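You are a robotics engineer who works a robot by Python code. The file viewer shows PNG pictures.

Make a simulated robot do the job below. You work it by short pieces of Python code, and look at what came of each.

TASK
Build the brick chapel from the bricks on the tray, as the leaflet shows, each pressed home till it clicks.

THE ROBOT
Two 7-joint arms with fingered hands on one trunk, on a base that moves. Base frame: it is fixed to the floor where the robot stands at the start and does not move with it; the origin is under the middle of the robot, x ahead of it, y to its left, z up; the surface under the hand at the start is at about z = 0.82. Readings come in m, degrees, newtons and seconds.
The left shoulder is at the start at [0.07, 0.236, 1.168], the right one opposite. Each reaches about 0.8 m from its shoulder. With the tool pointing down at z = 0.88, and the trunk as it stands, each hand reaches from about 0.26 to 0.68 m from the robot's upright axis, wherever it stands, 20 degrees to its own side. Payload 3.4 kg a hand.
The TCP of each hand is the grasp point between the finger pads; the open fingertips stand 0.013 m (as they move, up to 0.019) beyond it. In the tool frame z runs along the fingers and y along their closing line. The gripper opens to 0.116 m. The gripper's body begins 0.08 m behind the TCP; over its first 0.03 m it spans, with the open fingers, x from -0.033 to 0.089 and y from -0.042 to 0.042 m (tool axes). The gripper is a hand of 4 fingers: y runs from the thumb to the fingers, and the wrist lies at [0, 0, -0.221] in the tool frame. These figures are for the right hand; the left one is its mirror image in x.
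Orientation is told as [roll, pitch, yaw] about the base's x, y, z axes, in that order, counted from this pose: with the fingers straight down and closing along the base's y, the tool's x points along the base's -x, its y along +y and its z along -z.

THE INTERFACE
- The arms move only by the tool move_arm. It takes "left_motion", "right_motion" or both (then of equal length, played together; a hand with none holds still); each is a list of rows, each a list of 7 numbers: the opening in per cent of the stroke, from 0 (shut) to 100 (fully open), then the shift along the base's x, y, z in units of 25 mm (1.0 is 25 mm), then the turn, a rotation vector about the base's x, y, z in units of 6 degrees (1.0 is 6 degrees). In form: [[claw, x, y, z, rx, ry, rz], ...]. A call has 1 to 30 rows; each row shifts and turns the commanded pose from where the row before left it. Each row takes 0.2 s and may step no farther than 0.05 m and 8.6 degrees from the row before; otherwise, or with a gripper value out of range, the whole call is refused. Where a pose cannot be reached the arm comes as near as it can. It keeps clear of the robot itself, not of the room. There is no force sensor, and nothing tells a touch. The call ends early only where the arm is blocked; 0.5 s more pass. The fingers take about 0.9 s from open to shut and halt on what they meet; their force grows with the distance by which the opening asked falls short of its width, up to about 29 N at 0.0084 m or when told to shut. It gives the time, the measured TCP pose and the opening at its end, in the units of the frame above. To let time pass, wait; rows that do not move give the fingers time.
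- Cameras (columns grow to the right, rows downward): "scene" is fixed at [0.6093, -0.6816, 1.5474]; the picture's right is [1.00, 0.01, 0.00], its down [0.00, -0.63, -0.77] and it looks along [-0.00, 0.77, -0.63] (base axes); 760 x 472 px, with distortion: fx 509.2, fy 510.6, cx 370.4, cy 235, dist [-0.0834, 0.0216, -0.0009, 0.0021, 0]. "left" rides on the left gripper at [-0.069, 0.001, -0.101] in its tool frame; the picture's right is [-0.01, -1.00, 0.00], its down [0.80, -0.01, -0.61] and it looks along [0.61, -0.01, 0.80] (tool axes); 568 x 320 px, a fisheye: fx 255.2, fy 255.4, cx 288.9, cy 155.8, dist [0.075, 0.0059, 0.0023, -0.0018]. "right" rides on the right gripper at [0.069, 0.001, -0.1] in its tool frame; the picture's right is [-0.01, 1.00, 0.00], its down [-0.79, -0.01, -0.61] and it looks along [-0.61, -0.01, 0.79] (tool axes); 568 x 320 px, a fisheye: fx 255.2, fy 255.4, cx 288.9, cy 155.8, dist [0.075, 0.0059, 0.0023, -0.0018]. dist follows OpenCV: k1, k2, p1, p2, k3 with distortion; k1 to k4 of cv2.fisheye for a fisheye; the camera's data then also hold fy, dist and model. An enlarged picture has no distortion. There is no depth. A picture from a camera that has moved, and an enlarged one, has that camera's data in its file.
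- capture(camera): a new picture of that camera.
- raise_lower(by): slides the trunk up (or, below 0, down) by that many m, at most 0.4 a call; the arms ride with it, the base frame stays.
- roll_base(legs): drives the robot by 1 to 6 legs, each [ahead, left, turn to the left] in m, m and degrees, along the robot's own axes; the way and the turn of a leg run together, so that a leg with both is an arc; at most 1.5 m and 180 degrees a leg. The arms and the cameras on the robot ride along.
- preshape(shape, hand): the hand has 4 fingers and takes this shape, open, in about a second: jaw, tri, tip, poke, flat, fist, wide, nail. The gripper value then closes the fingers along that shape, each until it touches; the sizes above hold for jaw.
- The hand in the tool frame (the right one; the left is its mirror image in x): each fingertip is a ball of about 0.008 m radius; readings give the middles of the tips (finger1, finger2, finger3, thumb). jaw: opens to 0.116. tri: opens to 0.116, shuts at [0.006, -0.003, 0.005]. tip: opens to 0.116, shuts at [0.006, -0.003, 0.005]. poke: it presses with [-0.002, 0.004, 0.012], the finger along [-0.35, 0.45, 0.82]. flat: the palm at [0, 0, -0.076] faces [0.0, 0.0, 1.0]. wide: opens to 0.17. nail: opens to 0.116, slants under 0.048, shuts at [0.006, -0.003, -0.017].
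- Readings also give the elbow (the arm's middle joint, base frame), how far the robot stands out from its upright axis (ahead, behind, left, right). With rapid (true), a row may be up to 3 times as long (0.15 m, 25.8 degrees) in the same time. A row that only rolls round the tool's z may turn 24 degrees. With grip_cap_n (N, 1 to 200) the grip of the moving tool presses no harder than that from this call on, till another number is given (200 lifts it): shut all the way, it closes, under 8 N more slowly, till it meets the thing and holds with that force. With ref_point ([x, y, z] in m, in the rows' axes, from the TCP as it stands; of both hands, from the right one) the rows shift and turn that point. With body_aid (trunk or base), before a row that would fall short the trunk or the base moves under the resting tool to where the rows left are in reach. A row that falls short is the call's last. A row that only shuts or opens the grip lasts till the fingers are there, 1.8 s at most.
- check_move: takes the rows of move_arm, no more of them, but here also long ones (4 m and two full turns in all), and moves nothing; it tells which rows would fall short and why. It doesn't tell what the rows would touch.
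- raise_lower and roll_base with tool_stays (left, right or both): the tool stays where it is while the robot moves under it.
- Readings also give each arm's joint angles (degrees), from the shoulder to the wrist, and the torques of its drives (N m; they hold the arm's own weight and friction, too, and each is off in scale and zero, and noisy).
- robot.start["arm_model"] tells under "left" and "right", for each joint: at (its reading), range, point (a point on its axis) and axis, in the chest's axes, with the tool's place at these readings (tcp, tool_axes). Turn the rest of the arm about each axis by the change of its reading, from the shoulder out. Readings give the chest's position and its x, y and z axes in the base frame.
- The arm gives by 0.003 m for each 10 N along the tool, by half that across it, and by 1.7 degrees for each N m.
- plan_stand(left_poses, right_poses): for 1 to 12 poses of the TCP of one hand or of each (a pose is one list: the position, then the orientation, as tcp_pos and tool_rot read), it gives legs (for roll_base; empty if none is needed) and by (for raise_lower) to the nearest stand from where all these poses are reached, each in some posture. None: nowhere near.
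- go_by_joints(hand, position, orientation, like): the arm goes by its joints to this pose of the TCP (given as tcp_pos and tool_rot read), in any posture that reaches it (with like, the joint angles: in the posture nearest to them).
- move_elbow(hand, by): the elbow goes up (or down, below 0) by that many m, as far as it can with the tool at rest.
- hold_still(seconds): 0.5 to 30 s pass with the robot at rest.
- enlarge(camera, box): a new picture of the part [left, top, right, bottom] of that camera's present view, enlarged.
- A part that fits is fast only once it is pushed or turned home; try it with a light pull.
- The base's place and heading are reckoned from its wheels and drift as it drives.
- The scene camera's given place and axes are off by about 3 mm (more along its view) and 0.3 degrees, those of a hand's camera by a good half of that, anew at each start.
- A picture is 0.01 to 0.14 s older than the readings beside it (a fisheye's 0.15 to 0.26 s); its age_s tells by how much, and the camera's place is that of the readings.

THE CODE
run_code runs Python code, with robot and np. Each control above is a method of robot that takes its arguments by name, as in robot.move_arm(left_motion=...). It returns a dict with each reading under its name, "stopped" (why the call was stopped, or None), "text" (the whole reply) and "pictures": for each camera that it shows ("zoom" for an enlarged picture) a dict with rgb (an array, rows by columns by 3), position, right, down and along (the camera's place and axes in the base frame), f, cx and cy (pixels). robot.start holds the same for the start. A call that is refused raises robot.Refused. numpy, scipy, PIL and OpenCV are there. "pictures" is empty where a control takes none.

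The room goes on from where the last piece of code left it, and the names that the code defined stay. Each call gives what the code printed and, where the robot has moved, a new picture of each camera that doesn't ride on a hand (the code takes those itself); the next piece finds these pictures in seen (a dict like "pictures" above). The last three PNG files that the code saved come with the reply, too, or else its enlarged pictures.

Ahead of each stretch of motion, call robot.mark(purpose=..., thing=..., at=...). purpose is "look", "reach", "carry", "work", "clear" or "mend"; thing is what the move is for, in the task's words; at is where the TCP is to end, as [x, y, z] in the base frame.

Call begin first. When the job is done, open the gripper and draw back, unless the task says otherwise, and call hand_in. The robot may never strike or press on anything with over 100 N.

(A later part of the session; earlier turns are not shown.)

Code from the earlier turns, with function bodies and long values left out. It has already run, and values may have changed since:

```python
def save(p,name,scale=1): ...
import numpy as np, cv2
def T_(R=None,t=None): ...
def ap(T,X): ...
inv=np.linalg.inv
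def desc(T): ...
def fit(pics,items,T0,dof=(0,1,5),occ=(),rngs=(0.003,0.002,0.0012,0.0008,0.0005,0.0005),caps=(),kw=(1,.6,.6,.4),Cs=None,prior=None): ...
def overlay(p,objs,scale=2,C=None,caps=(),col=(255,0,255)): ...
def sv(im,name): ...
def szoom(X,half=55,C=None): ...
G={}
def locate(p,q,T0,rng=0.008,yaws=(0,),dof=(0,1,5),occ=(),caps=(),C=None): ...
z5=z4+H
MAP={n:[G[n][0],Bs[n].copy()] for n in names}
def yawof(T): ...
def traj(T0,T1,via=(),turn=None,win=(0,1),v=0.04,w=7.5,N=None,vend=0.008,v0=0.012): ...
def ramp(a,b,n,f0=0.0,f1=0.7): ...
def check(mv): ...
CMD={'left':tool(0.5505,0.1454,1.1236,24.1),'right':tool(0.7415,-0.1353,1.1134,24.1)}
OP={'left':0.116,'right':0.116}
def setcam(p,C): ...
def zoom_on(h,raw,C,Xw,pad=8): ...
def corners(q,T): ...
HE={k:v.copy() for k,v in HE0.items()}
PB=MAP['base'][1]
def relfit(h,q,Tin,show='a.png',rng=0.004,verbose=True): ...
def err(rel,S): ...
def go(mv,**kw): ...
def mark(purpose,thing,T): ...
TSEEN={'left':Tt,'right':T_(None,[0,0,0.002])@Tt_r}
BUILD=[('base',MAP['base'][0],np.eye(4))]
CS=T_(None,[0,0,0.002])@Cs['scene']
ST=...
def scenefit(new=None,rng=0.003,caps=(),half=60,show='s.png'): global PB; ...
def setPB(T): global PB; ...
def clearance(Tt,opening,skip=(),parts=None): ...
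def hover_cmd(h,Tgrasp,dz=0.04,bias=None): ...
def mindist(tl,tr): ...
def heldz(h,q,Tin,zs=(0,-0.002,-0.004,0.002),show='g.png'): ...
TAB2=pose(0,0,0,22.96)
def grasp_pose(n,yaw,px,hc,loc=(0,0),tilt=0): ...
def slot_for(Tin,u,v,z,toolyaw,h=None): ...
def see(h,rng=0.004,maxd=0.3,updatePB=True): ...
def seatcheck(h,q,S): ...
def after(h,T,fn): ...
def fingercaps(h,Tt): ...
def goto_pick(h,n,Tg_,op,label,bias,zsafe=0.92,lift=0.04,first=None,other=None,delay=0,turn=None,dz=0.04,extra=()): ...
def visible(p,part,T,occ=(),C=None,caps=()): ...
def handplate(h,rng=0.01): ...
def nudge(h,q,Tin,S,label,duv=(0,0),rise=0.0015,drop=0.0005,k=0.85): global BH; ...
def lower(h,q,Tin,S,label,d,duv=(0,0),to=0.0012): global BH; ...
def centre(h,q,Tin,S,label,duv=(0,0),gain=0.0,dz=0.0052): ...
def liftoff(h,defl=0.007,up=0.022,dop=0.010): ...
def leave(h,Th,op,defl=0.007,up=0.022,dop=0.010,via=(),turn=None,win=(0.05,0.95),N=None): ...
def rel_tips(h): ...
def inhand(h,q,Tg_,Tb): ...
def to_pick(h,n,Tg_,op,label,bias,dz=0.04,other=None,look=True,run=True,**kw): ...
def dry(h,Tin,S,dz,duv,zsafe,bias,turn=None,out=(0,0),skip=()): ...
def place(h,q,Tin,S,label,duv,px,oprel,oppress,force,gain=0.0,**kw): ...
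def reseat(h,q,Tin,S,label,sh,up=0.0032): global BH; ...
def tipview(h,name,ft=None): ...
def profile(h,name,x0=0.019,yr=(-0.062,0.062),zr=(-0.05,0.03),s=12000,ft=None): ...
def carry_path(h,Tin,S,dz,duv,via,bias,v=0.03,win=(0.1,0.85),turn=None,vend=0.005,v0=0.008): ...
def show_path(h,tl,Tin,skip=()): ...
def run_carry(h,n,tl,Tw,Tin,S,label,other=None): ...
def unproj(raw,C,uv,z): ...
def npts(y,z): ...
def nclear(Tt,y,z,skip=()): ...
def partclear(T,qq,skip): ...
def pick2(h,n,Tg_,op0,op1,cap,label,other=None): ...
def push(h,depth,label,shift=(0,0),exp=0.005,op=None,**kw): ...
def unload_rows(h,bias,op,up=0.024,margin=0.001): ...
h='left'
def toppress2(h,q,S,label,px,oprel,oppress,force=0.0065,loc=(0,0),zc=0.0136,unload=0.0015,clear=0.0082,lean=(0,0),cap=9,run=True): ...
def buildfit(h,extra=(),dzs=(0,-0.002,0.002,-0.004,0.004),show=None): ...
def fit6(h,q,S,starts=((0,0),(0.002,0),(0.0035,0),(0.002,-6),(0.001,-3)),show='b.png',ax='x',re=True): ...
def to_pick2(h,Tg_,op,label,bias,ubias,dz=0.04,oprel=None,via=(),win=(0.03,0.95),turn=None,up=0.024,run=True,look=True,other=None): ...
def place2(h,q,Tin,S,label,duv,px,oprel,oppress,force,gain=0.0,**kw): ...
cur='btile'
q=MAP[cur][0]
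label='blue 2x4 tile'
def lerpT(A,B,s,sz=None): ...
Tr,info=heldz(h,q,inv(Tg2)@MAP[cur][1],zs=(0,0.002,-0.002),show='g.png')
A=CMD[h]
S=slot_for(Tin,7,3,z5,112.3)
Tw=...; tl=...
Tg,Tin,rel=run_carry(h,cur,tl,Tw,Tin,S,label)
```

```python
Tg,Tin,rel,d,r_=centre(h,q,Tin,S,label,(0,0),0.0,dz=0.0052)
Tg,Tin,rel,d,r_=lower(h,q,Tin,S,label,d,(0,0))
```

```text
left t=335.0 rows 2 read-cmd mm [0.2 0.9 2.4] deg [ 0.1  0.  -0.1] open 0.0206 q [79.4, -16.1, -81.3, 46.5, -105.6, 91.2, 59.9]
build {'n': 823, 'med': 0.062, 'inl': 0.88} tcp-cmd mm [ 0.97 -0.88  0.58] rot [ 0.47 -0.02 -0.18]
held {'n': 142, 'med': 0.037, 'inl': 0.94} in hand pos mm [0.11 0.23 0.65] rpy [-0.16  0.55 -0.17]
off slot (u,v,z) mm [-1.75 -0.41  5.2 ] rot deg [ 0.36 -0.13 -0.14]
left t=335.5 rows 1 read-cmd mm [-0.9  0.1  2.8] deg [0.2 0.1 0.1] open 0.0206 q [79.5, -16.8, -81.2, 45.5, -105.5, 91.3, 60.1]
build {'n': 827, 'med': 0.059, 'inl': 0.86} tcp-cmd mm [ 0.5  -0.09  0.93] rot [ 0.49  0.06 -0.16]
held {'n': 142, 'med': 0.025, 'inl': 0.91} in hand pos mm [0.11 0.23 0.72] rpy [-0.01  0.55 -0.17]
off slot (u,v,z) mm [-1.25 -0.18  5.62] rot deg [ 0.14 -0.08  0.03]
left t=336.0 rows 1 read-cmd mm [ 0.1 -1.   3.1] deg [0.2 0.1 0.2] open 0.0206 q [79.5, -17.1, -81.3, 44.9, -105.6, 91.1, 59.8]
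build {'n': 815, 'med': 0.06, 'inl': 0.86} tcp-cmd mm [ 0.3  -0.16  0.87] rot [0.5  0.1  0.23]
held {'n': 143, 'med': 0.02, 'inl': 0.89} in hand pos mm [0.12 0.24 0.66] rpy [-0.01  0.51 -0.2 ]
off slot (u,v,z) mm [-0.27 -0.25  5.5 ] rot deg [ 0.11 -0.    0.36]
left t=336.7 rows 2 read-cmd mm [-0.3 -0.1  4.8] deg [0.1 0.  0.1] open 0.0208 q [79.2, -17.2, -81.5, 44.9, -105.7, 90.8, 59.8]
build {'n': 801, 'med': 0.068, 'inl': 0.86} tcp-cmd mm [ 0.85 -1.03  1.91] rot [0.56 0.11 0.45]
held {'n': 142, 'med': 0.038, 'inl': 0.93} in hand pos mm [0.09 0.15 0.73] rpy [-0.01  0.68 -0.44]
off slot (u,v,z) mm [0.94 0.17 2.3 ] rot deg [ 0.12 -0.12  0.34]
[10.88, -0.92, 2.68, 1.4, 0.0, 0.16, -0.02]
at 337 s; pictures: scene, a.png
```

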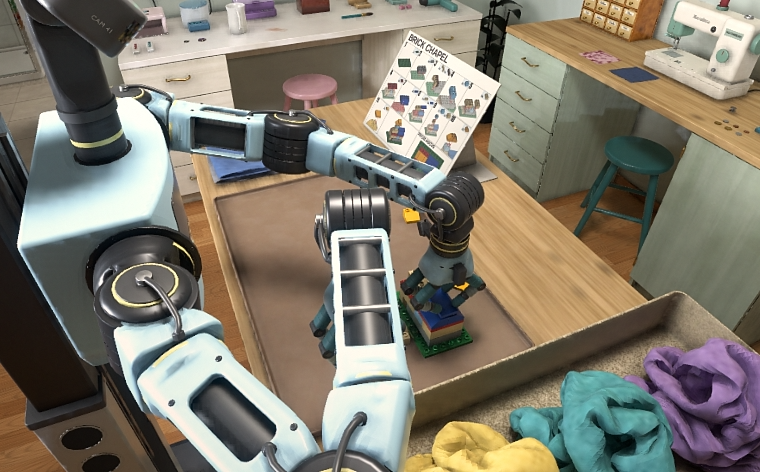

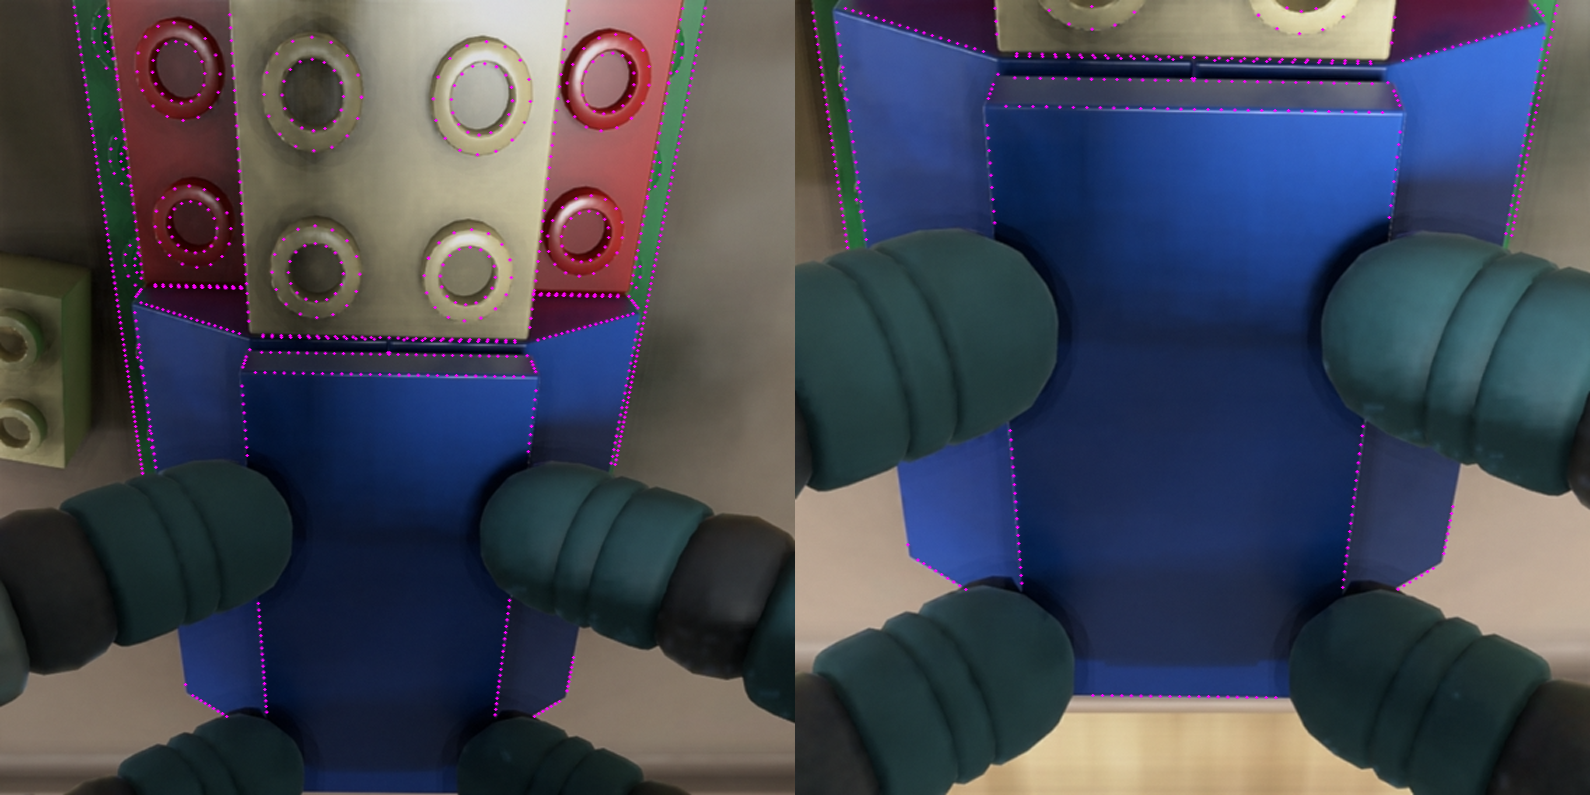

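```python
import inspect
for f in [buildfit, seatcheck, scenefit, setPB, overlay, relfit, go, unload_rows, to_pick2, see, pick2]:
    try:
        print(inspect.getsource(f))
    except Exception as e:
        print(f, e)
p=szoom((PB@S)[:3,3],45,CS)
sv(overlay(p,[(q,T_(None,[0,0,0.0033])@PB@S)]+[(qq,PB@S_) for n,qq,S_ in BUILD],1.0),'a.png')
raw=robot.capture(camera='left')['pictures']['left']
from PIL import Image
Image.fromarray(raw['rgb']).resize((1136,640)).save('c.png')
```

```text
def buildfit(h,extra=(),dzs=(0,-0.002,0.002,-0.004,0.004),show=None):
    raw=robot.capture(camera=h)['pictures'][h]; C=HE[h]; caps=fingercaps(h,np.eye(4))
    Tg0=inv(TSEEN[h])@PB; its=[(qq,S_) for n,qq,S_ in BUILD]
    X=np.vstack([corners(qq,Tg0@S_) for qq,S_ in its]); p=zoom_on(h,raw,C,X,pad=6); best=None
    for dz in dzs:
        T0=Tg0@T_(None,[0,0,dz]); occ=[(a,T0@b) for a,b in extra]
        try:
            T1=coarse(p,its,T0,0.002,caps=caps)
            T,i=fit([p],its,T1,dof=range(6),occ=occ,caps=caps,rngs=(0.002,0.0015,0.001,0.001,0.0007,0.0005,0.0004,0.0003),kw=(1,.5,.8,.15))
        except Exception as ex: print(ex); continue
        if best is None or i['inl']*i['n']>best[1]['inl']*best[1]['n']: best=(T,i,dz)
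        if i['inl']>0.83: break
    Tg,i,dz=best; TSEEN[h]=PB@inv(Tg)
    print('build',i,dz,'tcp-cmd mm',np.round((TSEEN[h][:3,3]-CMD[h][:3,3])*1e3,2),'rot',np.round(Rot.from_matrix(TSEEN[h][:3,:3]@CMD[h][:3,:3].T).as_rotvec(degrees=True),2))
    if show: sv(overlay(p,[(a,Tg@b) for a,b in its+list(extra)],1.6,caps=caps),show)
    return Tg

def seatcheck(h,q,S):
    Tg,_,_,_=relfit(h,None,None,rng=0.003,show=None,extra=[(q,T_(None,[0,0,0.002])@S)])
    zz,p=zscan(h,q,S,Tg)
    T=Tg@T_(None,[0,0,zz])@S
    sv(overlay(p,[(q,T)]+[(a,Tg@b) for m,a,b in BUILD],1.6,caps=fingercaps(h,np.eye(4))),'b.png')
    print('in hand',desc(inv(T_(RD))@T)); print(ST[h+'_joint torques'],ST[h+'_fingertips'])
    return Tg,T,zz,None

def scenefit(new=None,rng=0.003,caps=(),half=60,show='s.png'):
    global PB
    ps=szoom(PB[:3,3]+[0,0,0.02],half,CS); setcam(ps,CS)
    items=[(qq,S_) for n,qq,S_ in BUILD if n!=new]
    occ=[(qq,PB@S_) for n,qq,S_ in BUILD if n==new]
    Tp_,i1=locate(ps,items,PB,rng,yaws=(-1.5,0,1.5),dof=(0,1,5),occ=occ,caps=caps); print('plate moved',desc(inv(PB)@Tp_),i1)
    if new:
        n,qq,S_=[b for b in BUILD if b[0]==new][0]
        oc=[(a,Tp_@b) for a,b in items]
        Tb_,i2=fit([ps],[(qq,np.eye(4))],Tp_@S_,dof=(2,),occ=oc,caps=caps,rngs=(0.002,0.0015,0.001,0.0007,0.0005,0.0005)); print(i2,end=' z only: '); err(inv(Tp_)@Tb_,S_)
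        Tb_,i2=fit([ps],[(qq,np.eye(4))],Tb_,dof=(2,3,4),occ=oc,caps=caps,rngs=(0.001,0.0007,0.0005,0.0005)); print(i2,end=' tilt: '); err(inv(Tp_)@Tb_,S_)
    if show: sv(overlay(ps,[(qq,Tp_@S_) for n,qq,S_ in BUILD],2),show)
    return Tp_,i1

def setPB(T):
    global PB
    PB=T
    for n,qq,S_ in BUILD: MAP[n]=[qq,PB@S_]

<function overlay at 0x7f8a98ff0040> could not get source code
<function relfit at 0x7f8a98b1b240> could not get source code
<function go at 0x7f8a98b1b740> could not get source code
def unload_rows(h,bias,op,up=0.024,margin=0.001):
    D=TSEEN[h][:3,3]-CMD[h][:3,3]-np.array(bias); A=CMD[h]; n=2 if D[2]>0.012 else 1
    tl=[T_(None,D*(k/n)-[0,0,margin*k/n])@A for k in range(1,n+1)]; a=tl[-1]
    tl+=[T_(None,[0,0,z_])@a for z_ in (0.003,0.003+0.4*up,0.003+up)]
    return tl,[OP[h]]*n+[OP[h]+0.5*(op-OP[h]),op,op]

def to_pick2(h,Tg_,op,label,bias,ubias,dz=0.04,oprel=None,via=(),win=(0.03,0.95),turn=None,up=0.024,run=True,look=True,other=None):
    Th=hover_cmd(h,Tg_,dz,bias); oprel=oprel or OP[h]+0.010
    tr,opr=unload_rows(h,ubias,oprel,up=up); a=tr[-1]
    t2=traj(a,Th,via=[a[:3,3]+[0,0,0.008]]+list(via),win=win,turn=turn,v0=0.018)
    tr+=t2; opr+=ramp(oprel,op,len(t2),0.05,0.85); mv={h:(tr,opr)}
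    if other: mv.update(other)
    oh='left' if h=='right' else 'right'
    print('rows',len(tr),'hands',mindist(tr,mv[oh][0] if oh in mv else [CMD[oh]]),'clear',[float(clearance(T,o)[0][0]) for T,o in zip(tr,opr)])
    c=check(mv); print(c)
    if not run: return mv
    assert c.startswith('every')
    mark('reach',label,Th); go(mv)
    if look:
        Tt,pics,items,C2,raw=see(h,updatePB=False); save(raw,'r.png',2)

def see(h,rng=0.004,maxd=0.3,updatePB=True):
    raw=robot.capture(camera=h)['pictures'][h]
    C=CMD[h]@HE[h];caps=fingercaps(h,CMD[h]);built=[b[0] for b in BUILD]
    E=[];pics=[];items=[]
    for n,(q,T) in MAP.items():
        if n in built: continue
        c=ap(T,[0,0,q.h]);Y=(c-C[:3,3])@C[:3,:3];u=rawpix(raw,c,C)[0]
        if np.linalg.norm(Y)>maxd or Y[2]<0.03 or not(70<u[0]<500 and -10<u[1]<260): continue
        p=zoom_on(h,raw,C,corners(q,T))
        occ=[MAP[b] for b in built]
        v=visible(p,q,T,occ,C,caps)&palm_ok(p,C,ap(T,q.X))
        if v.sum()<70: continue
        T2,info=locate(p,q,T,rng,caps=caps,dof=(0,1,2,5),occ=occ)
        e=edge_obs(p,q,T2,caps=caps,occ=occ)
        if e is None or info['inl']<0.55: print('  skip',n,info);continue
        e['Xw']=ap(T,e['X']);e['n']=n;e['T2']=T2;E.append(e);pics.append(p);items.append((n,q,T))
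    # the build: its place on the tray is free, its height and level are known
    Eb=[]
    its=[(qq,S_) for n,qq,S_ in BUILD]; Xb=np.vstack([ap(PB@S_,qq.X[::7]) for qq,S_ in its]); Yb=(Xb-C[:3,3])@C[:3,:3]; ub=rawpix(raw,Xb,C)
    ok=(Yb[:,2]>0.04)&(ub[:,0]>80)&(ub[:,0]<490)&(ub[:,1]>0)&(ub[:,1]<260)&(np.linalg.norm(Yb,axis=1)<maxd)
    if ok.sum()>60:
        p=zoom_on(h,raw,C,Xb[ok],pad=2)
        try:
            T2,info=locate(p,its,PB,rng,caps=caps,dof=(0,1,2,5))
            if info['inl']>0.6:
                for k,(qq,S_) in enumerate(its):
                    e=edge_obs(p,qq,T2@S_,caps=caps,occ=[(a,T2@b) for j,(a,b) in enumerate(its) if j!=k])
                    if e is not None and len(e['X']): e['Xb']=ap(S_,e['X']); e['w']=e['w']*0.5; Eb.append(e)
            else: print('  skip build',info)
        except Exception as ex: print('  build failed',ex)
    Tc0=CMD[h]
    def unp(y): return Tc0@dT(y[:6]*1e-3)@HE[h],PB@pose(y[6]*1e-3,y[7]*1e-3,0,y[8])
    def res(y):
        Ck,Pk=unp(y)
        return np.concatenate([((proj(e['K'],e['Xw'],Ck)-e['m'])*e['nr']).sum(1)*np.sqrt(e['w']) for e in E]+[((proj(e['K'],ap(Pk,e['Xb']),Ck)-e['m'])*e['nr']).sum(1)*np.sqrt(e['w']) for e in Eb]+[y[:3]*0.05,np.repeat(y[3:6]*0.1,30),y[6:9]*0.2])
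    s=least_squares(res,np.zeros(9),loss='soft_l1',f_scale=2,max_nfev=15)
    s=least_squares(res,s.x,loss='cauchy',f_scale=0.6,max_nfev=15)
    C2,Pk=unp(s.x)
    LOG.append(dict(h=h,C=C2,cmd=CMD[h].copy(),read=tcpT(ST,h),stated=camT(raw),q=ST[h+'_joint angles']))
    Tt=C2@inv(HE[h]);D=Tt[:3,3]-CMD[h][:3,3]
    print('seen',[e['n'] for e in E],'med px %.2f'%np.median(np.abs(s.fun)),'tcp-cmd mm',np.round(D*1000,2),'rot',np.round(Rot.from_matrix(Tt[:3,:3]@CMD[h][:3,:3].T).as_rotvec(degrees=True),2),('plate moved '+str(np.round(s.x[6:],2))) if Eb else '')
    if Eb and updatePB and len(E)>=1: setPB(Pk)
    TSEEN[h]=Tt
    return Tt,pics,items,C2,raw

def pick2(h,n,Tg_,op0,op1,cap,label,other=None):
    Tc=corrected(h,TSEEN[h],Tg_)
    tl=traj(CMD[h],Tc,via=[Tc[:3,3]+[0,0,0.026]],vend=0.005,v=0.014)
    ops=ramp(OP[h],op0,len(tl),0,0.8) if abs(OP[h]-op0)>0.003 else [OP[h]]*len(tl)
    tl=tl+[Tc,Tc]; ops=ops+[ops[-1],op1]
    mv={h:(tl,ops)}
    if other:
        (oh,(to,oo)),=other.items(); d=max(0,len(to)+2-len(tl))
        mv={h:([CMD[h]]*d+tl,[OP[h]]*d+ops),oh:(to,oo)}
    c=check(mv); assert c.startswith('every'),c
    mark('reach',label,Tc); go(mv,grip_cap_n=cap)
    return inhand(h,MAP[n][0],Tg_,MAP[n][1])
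at 337 s; pictures: a.png, c.png
```

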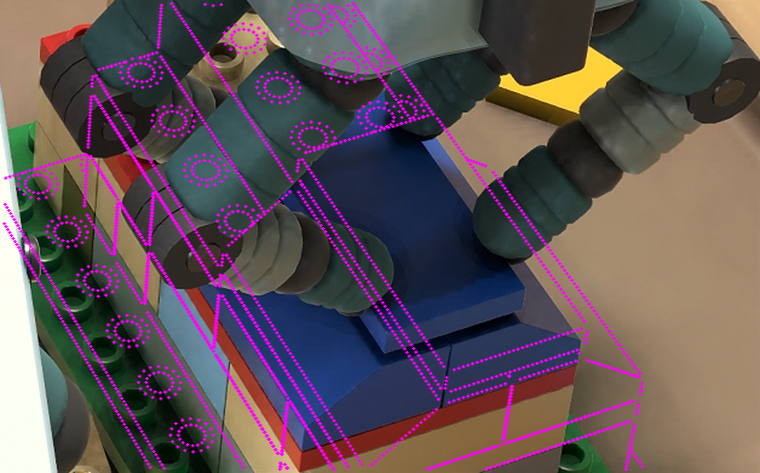

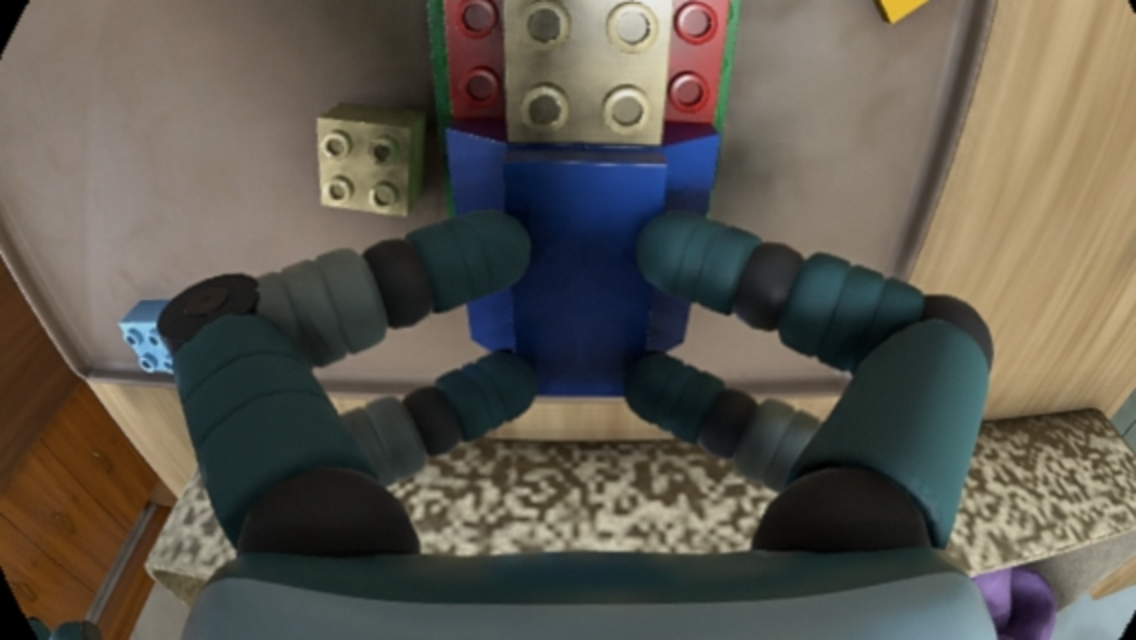

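```python
p=szoom((PB@S)[:3,3],45,CS); setcam(p,CS)
occ=[(qq,PB@S_) for n,qq,S_ in BUILD]
caps=fingercaps('left',TSEEN['left'])
Tb_,i2=fit([p],[(q,np.eye(4))],T_(None,[0,0,0.003])@PB@S,dof=(0,1,2),occ=occ,caps=caps,rngs=(0.0015,0.001,0.0007,0.0005,0.0005)); print(i2); err(inv(PB)@Tb_,S)
sv(overlay(p,[(q,Tb_)]+occ,1.6,caps=caps),'a.png')
print(ST['left_joint torques'], ST['left_fingertips'])
```

```text
{'n': 74, 'med': 0.034, 'inl': 0.97}
off slot (u,v,z) mm [-4.26  2.61 -1.97] rot deg [0. 0. 0.]
[10.88, -0.92, 2.68, 1.4, 0.0, 0.16, -0.02] [[-0.0188, 0.0185, -0.0185], [0.0192, 0.0175, -0.0181], [0.0195, -0.0178, -0.0178], [-0.0188, -0.0183, -0.0174]]
at 337 s; pictures: a.png
```

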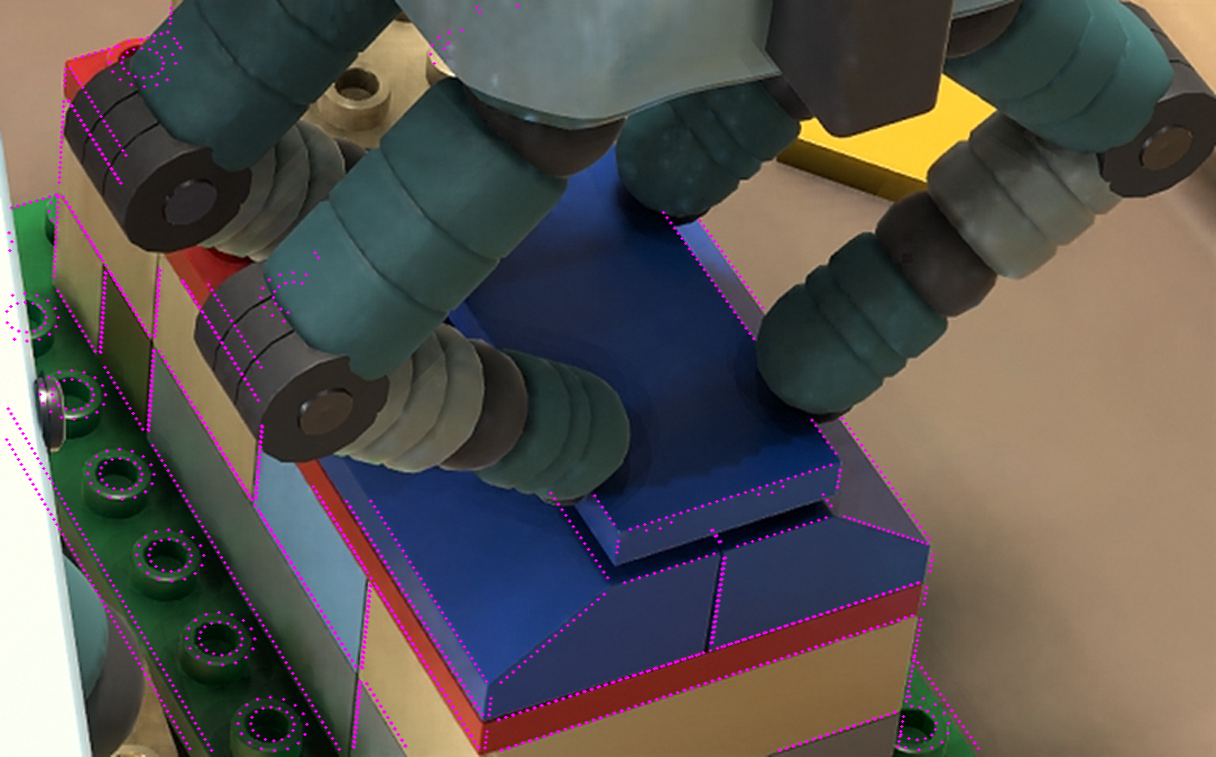

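```python
def sfit(q,S,z0=0.0,caps=(),half=45,show='a.png'):
    p=szoom(ap(PB@S,[0,0,q.h/2]),half,CS); setcam(p,CS)
    occ=[(qq,PB@S_) for n,qq,S_ in BUILD if S_ is not S]; res=[]
    Tp_,i1=locate(p,[(qq,S_) for n,qq,S_ in BUILD if S_ is not S],PB,0.002,yaws=(-1,0,1),dof=(0,1,5),occ=[(q,PB@S)],caps=caps); print('plate moved',desc(inv(PB)@Tp_),i1)
    occ=[(qq,Tp_@S_) for n,qq,S_ in BUILD if S_ is not S]
    for z in (0,0.0015,0.003):
        try: T,i=fit([p],[(q,np.eye(4))],T_(None,[0,0,z])@Tp_@S,dof=(2,),occ=occ,caps=caps,rngs=(0.0012,0.001,0.0007,0.0005,0.0005))
        except Exception as ex: continue
        res.append((i['n']*i['inl'],T,i))
    _,T,i=max(res,key=lambda a:a[0]); print(i,end=' z only: '); err(inv(Tp_)@T,S)
    if show: sv(overlay(p,[(q,T)]+occ,1.6,caps=caps),show)
    return Tp_,T
push(h,0.013,label,exp=0.0095,grip_cap_n=9)
Tg,T,d,r_=fit6(h,q,S,starts=((0,0),(0.0015,0),(0.003,0)))
Tp_,Tb_=sfit(q,S,caps=fingercaps('left',TSEEN['left']))
```

```text
left t=337.8 rows 5 read-cmd mm [-1.4 -1.3 10.7] deg [ 0.2 -0.3 -0.1] open 0.0224 q [78.7, -17.8, -81.9, 43.4, -106.0, 89.9, 59.0]
build {'n': 725, 'med': 0.099, 'inl': 0.74} 0.004 tcp-cmd mm [ 0.62 -1.41 10.19] rot [-0.01 -0.33  0.32]
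{'n': 113, 'med': 0.015, 'inl': 0.94} off slot (u,v,z) mm [ 1.26  0.11 -1.12] rot deg [-0.94 -0.88  0.24]
[3.0, -0.28, -1.38, -0.48, 0.02, 0.07, -0.05] [[-0.0185, 0.0187, -0.0185], [0.0186, 0.0188, -0.0195], [0.0195, -0.0178, -0.0178], [-0.0188, -0.0183, -0.0174]]
plate moved pos mm [ 0.04 -0.35  0.  ] rpy [ 0.    0.   -0.16] {'n': 1429, 'med': 0.098, 'inl': 0.78}
{'n': 110, 'med': 0.17, 'inl': 0.74} z only: off slot (u,v,z) mm [ 0.    0.   -0.05] rot deg [0. 0. 0.]
at 338 s; pictures: scene, b.png, a.png
```

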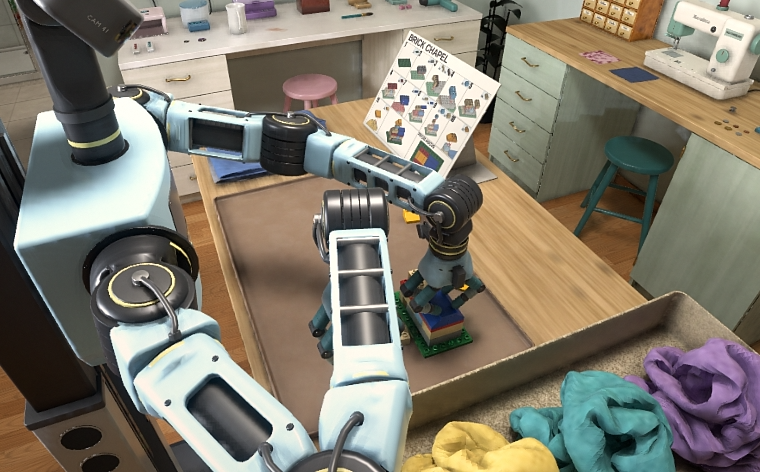

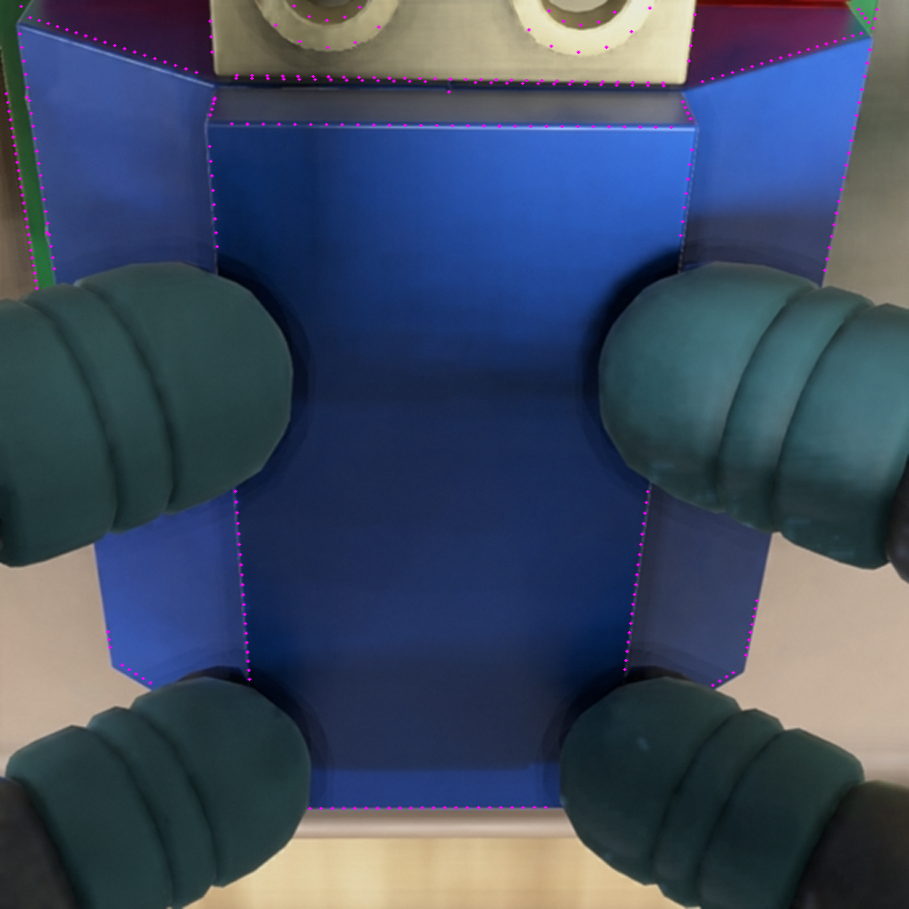

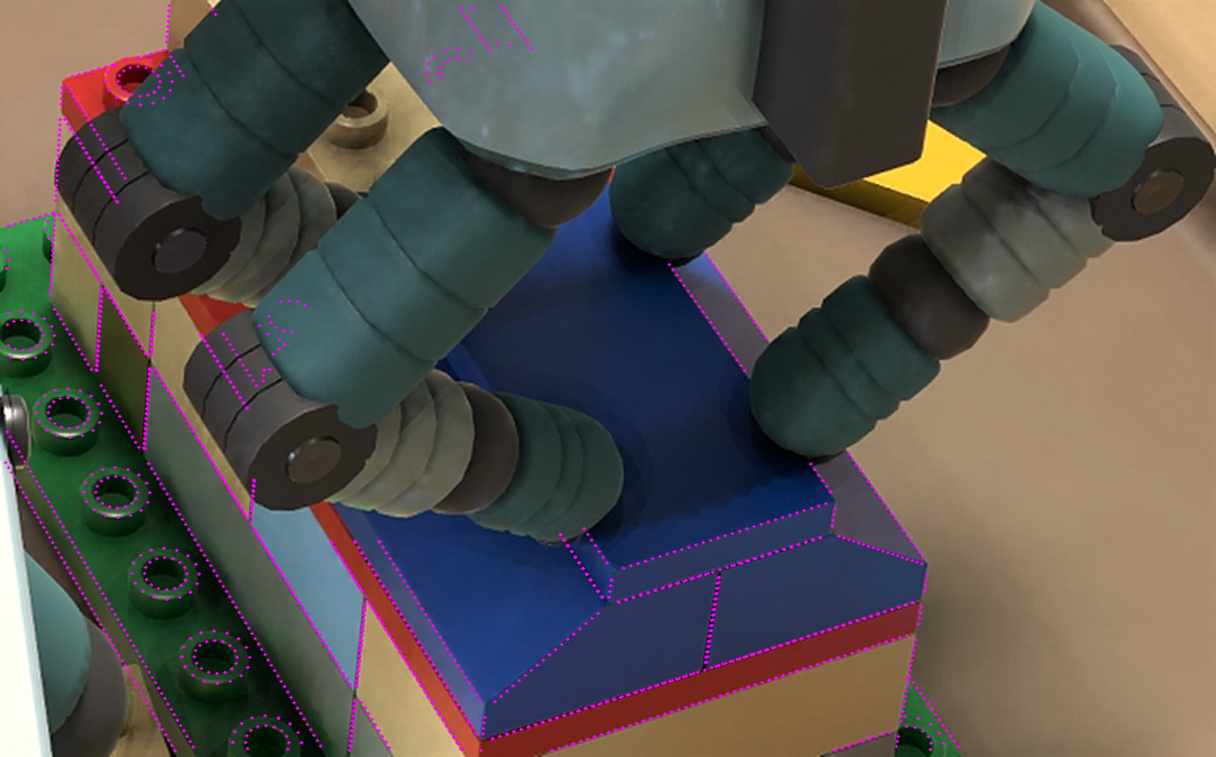

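```python
BUILD.append((cur,q,S)); setPB(Tp_)
Tg=buildfit('left')
raw=robot.capture(camera='left')['pictures']['left']; C=TSEEN['left']@HE['left']
qq,T0=MAP['tan22']; p=zoom_on('left',raw,C,corners(qq,T0),pad=8)
T2,info=locate(p,qq,T0,0.004,caps=fingercaps('left',TSEEN['left']),dof=(0,1,5)); print(info,desc(T0),desc(T2),desc(inv(PB)@T2))
sv(overlay(p,[(qq,T2)],1.6),'a.png')
print({n:(type(v[0]).__name__, v[0].h) for n,v in MAP.items()})
```

```text
build {'n': 866, 'med': 0.093, 'inl': 0.74} -0.002 tcp-cmd mm [ 0.21 -1.33 10.06] rot [ 0.2  -0.21  0.22]
{'n': 346, 'med': 0.107, 'inl': 0.78} pos mm [ 668.55 -104.12  822.  ] rpy [ 0.    0.   12.44] pos mm [ 669.01 -103.98  822.  ] rpy [ 0.    0.   12.31] pos mm [ 24.73 -71.68   0.  ] rpy [ 0.    0.   80.21]
{'base': ('Part', 0.0064), 'lb1': ('Part', 0.0192), 'tan22': ('Part', 0.0192), 'otile': ('Part', 0.0064), 'os1': ('Part', 0.0192), 'os2': ('Part', 0.0192), 'gray2': ('Part', 0.0192), 'gray3': ('Part', 0.0192), 'gray1': ('Part', 0.0192), 'brown': ('Part', 0.0192), 'arch': ('Part', 0.0192), 'lb3': ('Part', 0.0192), 'lb2': ('Part', 0.0192), 'tan1': ('Part', 0.0192), 'tan3': ('Part', 0.0192), 'tan2': ('Part', 0.0192), 'red2': ('Part', 0.0064), 'red1': ('Part', 0.0064), 'bs1': ('Part', 0.0192), 'bs2': ('Part', 0.0192), 'tan4': ('Part', 0.0192), 'btile': ('Part', 0.0064)}
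at 338 s; pictures: a.png
```

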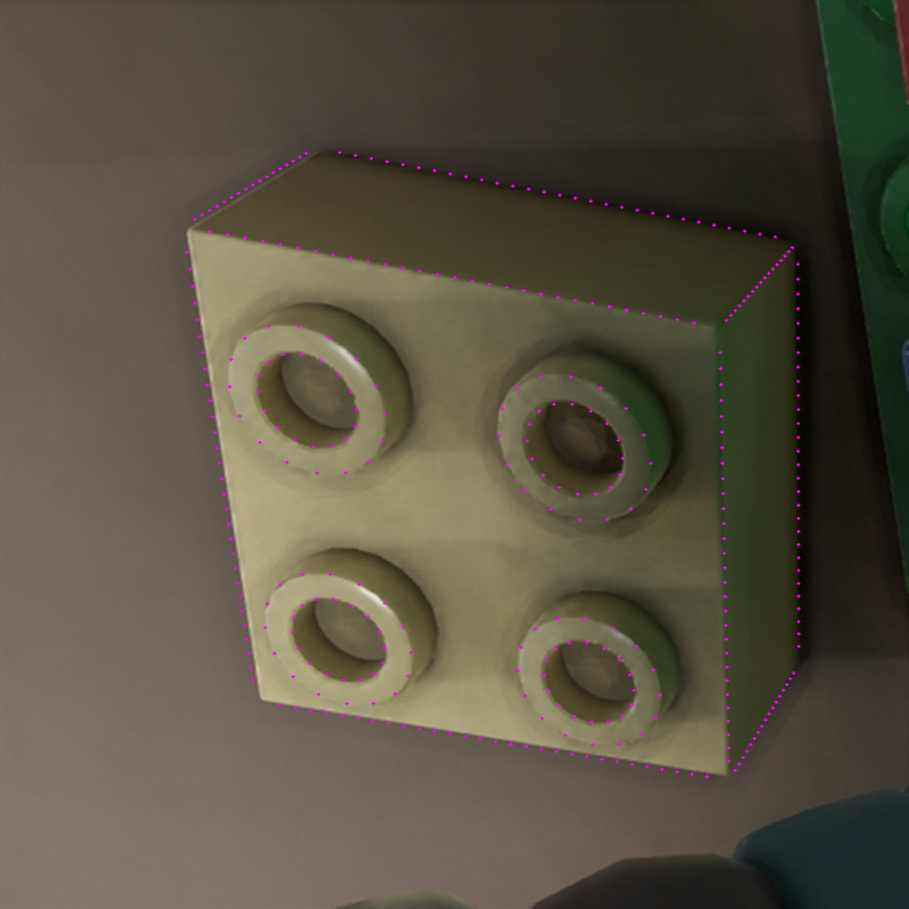

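```python
MAP['tan22'][1]=T2
Tg_os2=grasp_pose('os2',37.7,-0.019,0.0165,loc=(0,0.008))
Tg_t22=grasp_pose('tan22',192.3,0.019,0.015)
print(desc(Tg_os2),desc(inv(TAB2)@Tg_os2)); print(desc(Tg_t22),clearance(Tg_t22,0.044,skip=('tan22',)))
hL='left'; A=CMD[hL]; D=TSEEN[hL][:3,3]-A[:3,3]-np.array([0.001,-0.0015,0.0005]); print(D)
tl=[T_(None,D*0.5)@A,T_(None,D-[0,0,0.0005])@A,T_(None,D+[0,0,0.002])@A,T_(None,D+[0,0,0.012])@A]; ol=[0.019,0.029,0.034,0.036]
ThL=hover_cmd(hL,Tg_os2,0.045,(0.001,-0.0015,0.0005)); a=tl[-1]
t2=traj(a,ThL,via=[a[:3,3]+[-0.003,0.008,0.028],[0.69,0.08,0.95],[0.60,0.36,0.925]],win=(0.15,0.95),v0=0.016)
tl+=t2; ol+=ramp(0.036,0.116,len(t2),0.3,0.95)
ThR=hover_cmd('right',Tg_t22,0.04,(-0.001,-0.002,0))
tr=traj(CMD['right'],ThR,via=[[0.625,-0.14,0.94]],win=(0.0,0.9),v0=0.01)
dl=len(tl)-len(tr); print(len(tl),len(tr))
trr=[CMD['right']]*dl+tr
mv={'left':(tl,ol),'right':(trr,[OP['right']]*len(trr))}
print(check(mv),mindist(tl,trr))
for Ta,Tb,o in zip(tl,trr,ol): print(np.round(Ta[:3,3],3),round(yawof(Ta)),round(o,3),np.round(Tb[:3,3],3),round(yawof(Tb)),clearance(Tb,OP['right'])[0])
pz=szoom(MAP['os2'][1][:3,3],60,CS); save(pz,'a.png',1.4)
```

```text
pos mm [568.23 422.3  843.5 ] rpy [-180.     0.  -142.3] pos mm [687.95 167.19 843.5 ] rpy [-180.      0.   -165.26]
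pos mm [ 650.45 -108.03  842.  ] rpy [180.    0.   12.3] [(np.float64(11.2), 'base'), (np.float64(18.9), 'red2'), (np.float64(19.8), 'tan3')]
[-0.0008  0.0002  0.0096]
21 13
every row is in reach (21 rows) 0.209
[ 0.738 -0.083  0.884] 113 0.019 [ 0.603 -0.243  0.985] 112 (np.float64(126.8), 'lb1')
[ 0.738 -0.083  0.888] 113 0.029 [ 0.603 -0.243  0.985] 112 (np.float64(126.8), 'lb1')
[ 0.738 -0.083  0.891] 113 0.034 [ 0.603 -0.243  0.985] 112 (np.float64(126.8), 'lb1')
[ 0.738 -0.083  0.901] 113 0.036 [ 0.603 -0.243  0.985] 112 (np.float64(126.8), 'lb1')
[ 0.734 -0.074  0.92 ] 113 0.036 [ 0.603 -0.243  0.985] 112 (np.float64(126.8), 'lb1')
[ 0.725 -0.043  0.932] 113 0.036 [ 0.603 -0.243  0.985] 112 (np.float64(126.8), 'lb1')
[ 0.715 -0.007  0.938] 112 0.036 [ 0.603 -0.243  0.985] 112 (np.float64(126.8), 'lb1')
[0.704 0.03  0.942] 107 0.036 [ 0.603 -0.243  0.985] 112 (np.float64(126.8), 'lb1')
[0.693 0.067 0.944] 101 0.036 [ 0.606 -0.23   0.979] 116 (np.float64(121.1), 'lb1')
[0.682 0.103 0.944] 95 0.043 [ 0.609 -0.215  0.973] 123 (np.float64(114.4), 'lb1')
[0.671 0.139 0.943] 88 0.05 [ 0.612 -0.201  0.967] 131 (np.float64(108.7), 'lb1')
[0.66  0.172 0.941] 80 0.057 [ 0.615 -0.189  0.961] 138 (np.float64(99.0), 'bs2')
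[0.65  0.205 0.939] 73 0.064 [ 0.617 -0.178  0.956] 146 (np.float64(88.8), 'bs2')
[0.639 0.238 0.936] 66 0.071 [ 0.62  -0.168  0.95 ] 153 (np.float64(80.3), 'bs2')
[0.628 0.272 0.932] 59 0.079 [ 0.623 -0.157  0.944] 161 (np.float64(72.3), 'bs2')
[0.616 0.308 0.928] 52 0.086 [ 0.626 -0.147  0.937] 168 (np.float64(64.2), 'bs2')
[0.603 0.344 0.921] 46 0.093 [ 0.63  -0.137  0.928] 176 (np.float64(55.6), 'bs2')
[0.591 0.376 0.913] 41 0.1 [ 0.635 -0.128  0.917] -177 (np.float64(46.3), 'bs2')
[0.58  0.399 0.902] 38 0.108 [ 0.641 -0.119  0.904] -170 (np.float64(37.2), 'bs2')
[0.572 0.415 0.893] 38 0.115 [ 0.647 -0.112  0.892] -168 (np.float64(30.3), 'bs2')
[0.567 0.424 0.888] 38 0.116 [ 0.651 -0.106  0.882] -168 (np.float64(23.9), 'red2')
at 338 s; pictures: scene, a.png
```

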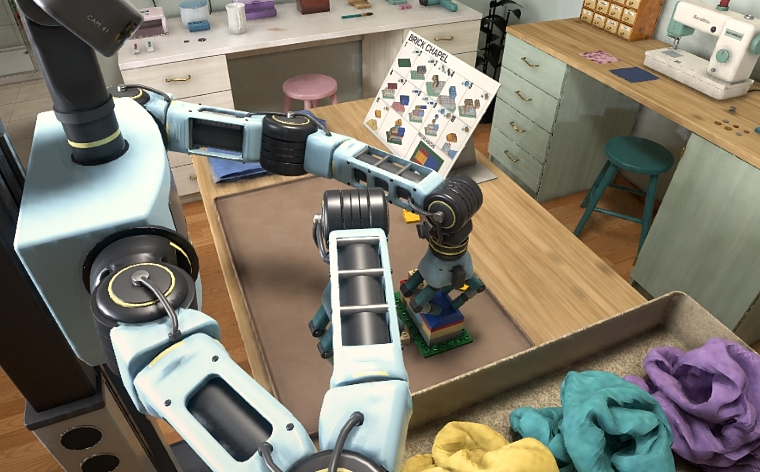

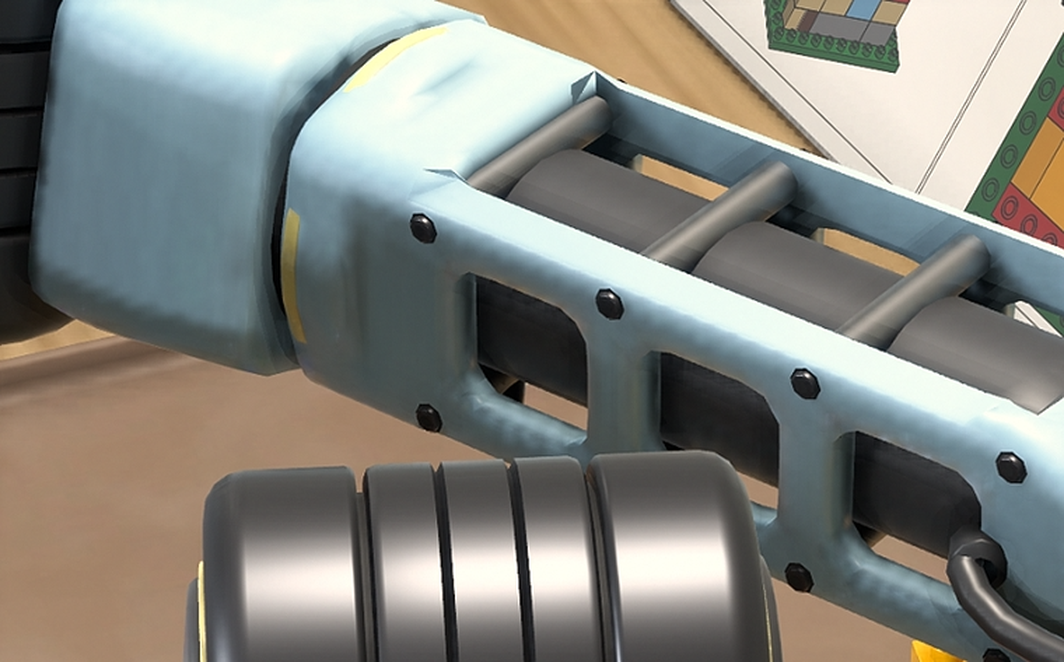

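```python
mark('reach','tan 2x2 brick (right hand), orange slope (left hand)',ThR); go(mv)
h='right'; cur='tan22'; q=G[cur][0] if cur in G else MAP[cur][0]; label='tan 2x2 brick'
Tt,pics,items,C2,raw=see(h,updatePB=False); save(raw,'r.png',2)
rawL=robot.capture(camera='left')['pictures']['left']; save(rawL,'l.png',2)
Tp_,Tb_=sfit(MAP['btile'][0],BUILD[-1][2],caps=fingercaps('right',TSEEN['right']))
```

```text
left t=343.3 rows 21 read-cmd mm [-0.5 -0.5  4.2] deg [0.3 0.3 0.1] open 0.1158 q [75.2, 56.7, -75.2, 71.4, -98.7, 89.6, -62.6]
right t=343.3 rows 21 read-cmd mm [-2.7  0.4  0.1] deg [-0.   0.1 -0. ] open 0.0453 q [77.2, 41.1, -86.3, 115.4, -100.8, 89.8, -4.2]
seen ['tan22'] med px 0.27 tcp-cmd mm [-0.65 -2.41 -0.61] rot [-0.28  0.03 -0.1 ] plate moved [-0.15  0.36 -0.09]
plate moved pos mm [ 0.48 -1.2   0.  ] rpy [0.   0.   0.94] {'n': 290, 'med': 0.147, 'inl': 0.63}
{'n': 58, 'med': 0.177, 'inl': 0.59} z only: off slot (u,v,z) mm [0.   0.   0.21] rot deg [0. 0. 0.]
at 343 s; pictures: scene, r.png, l.png, a.png
```

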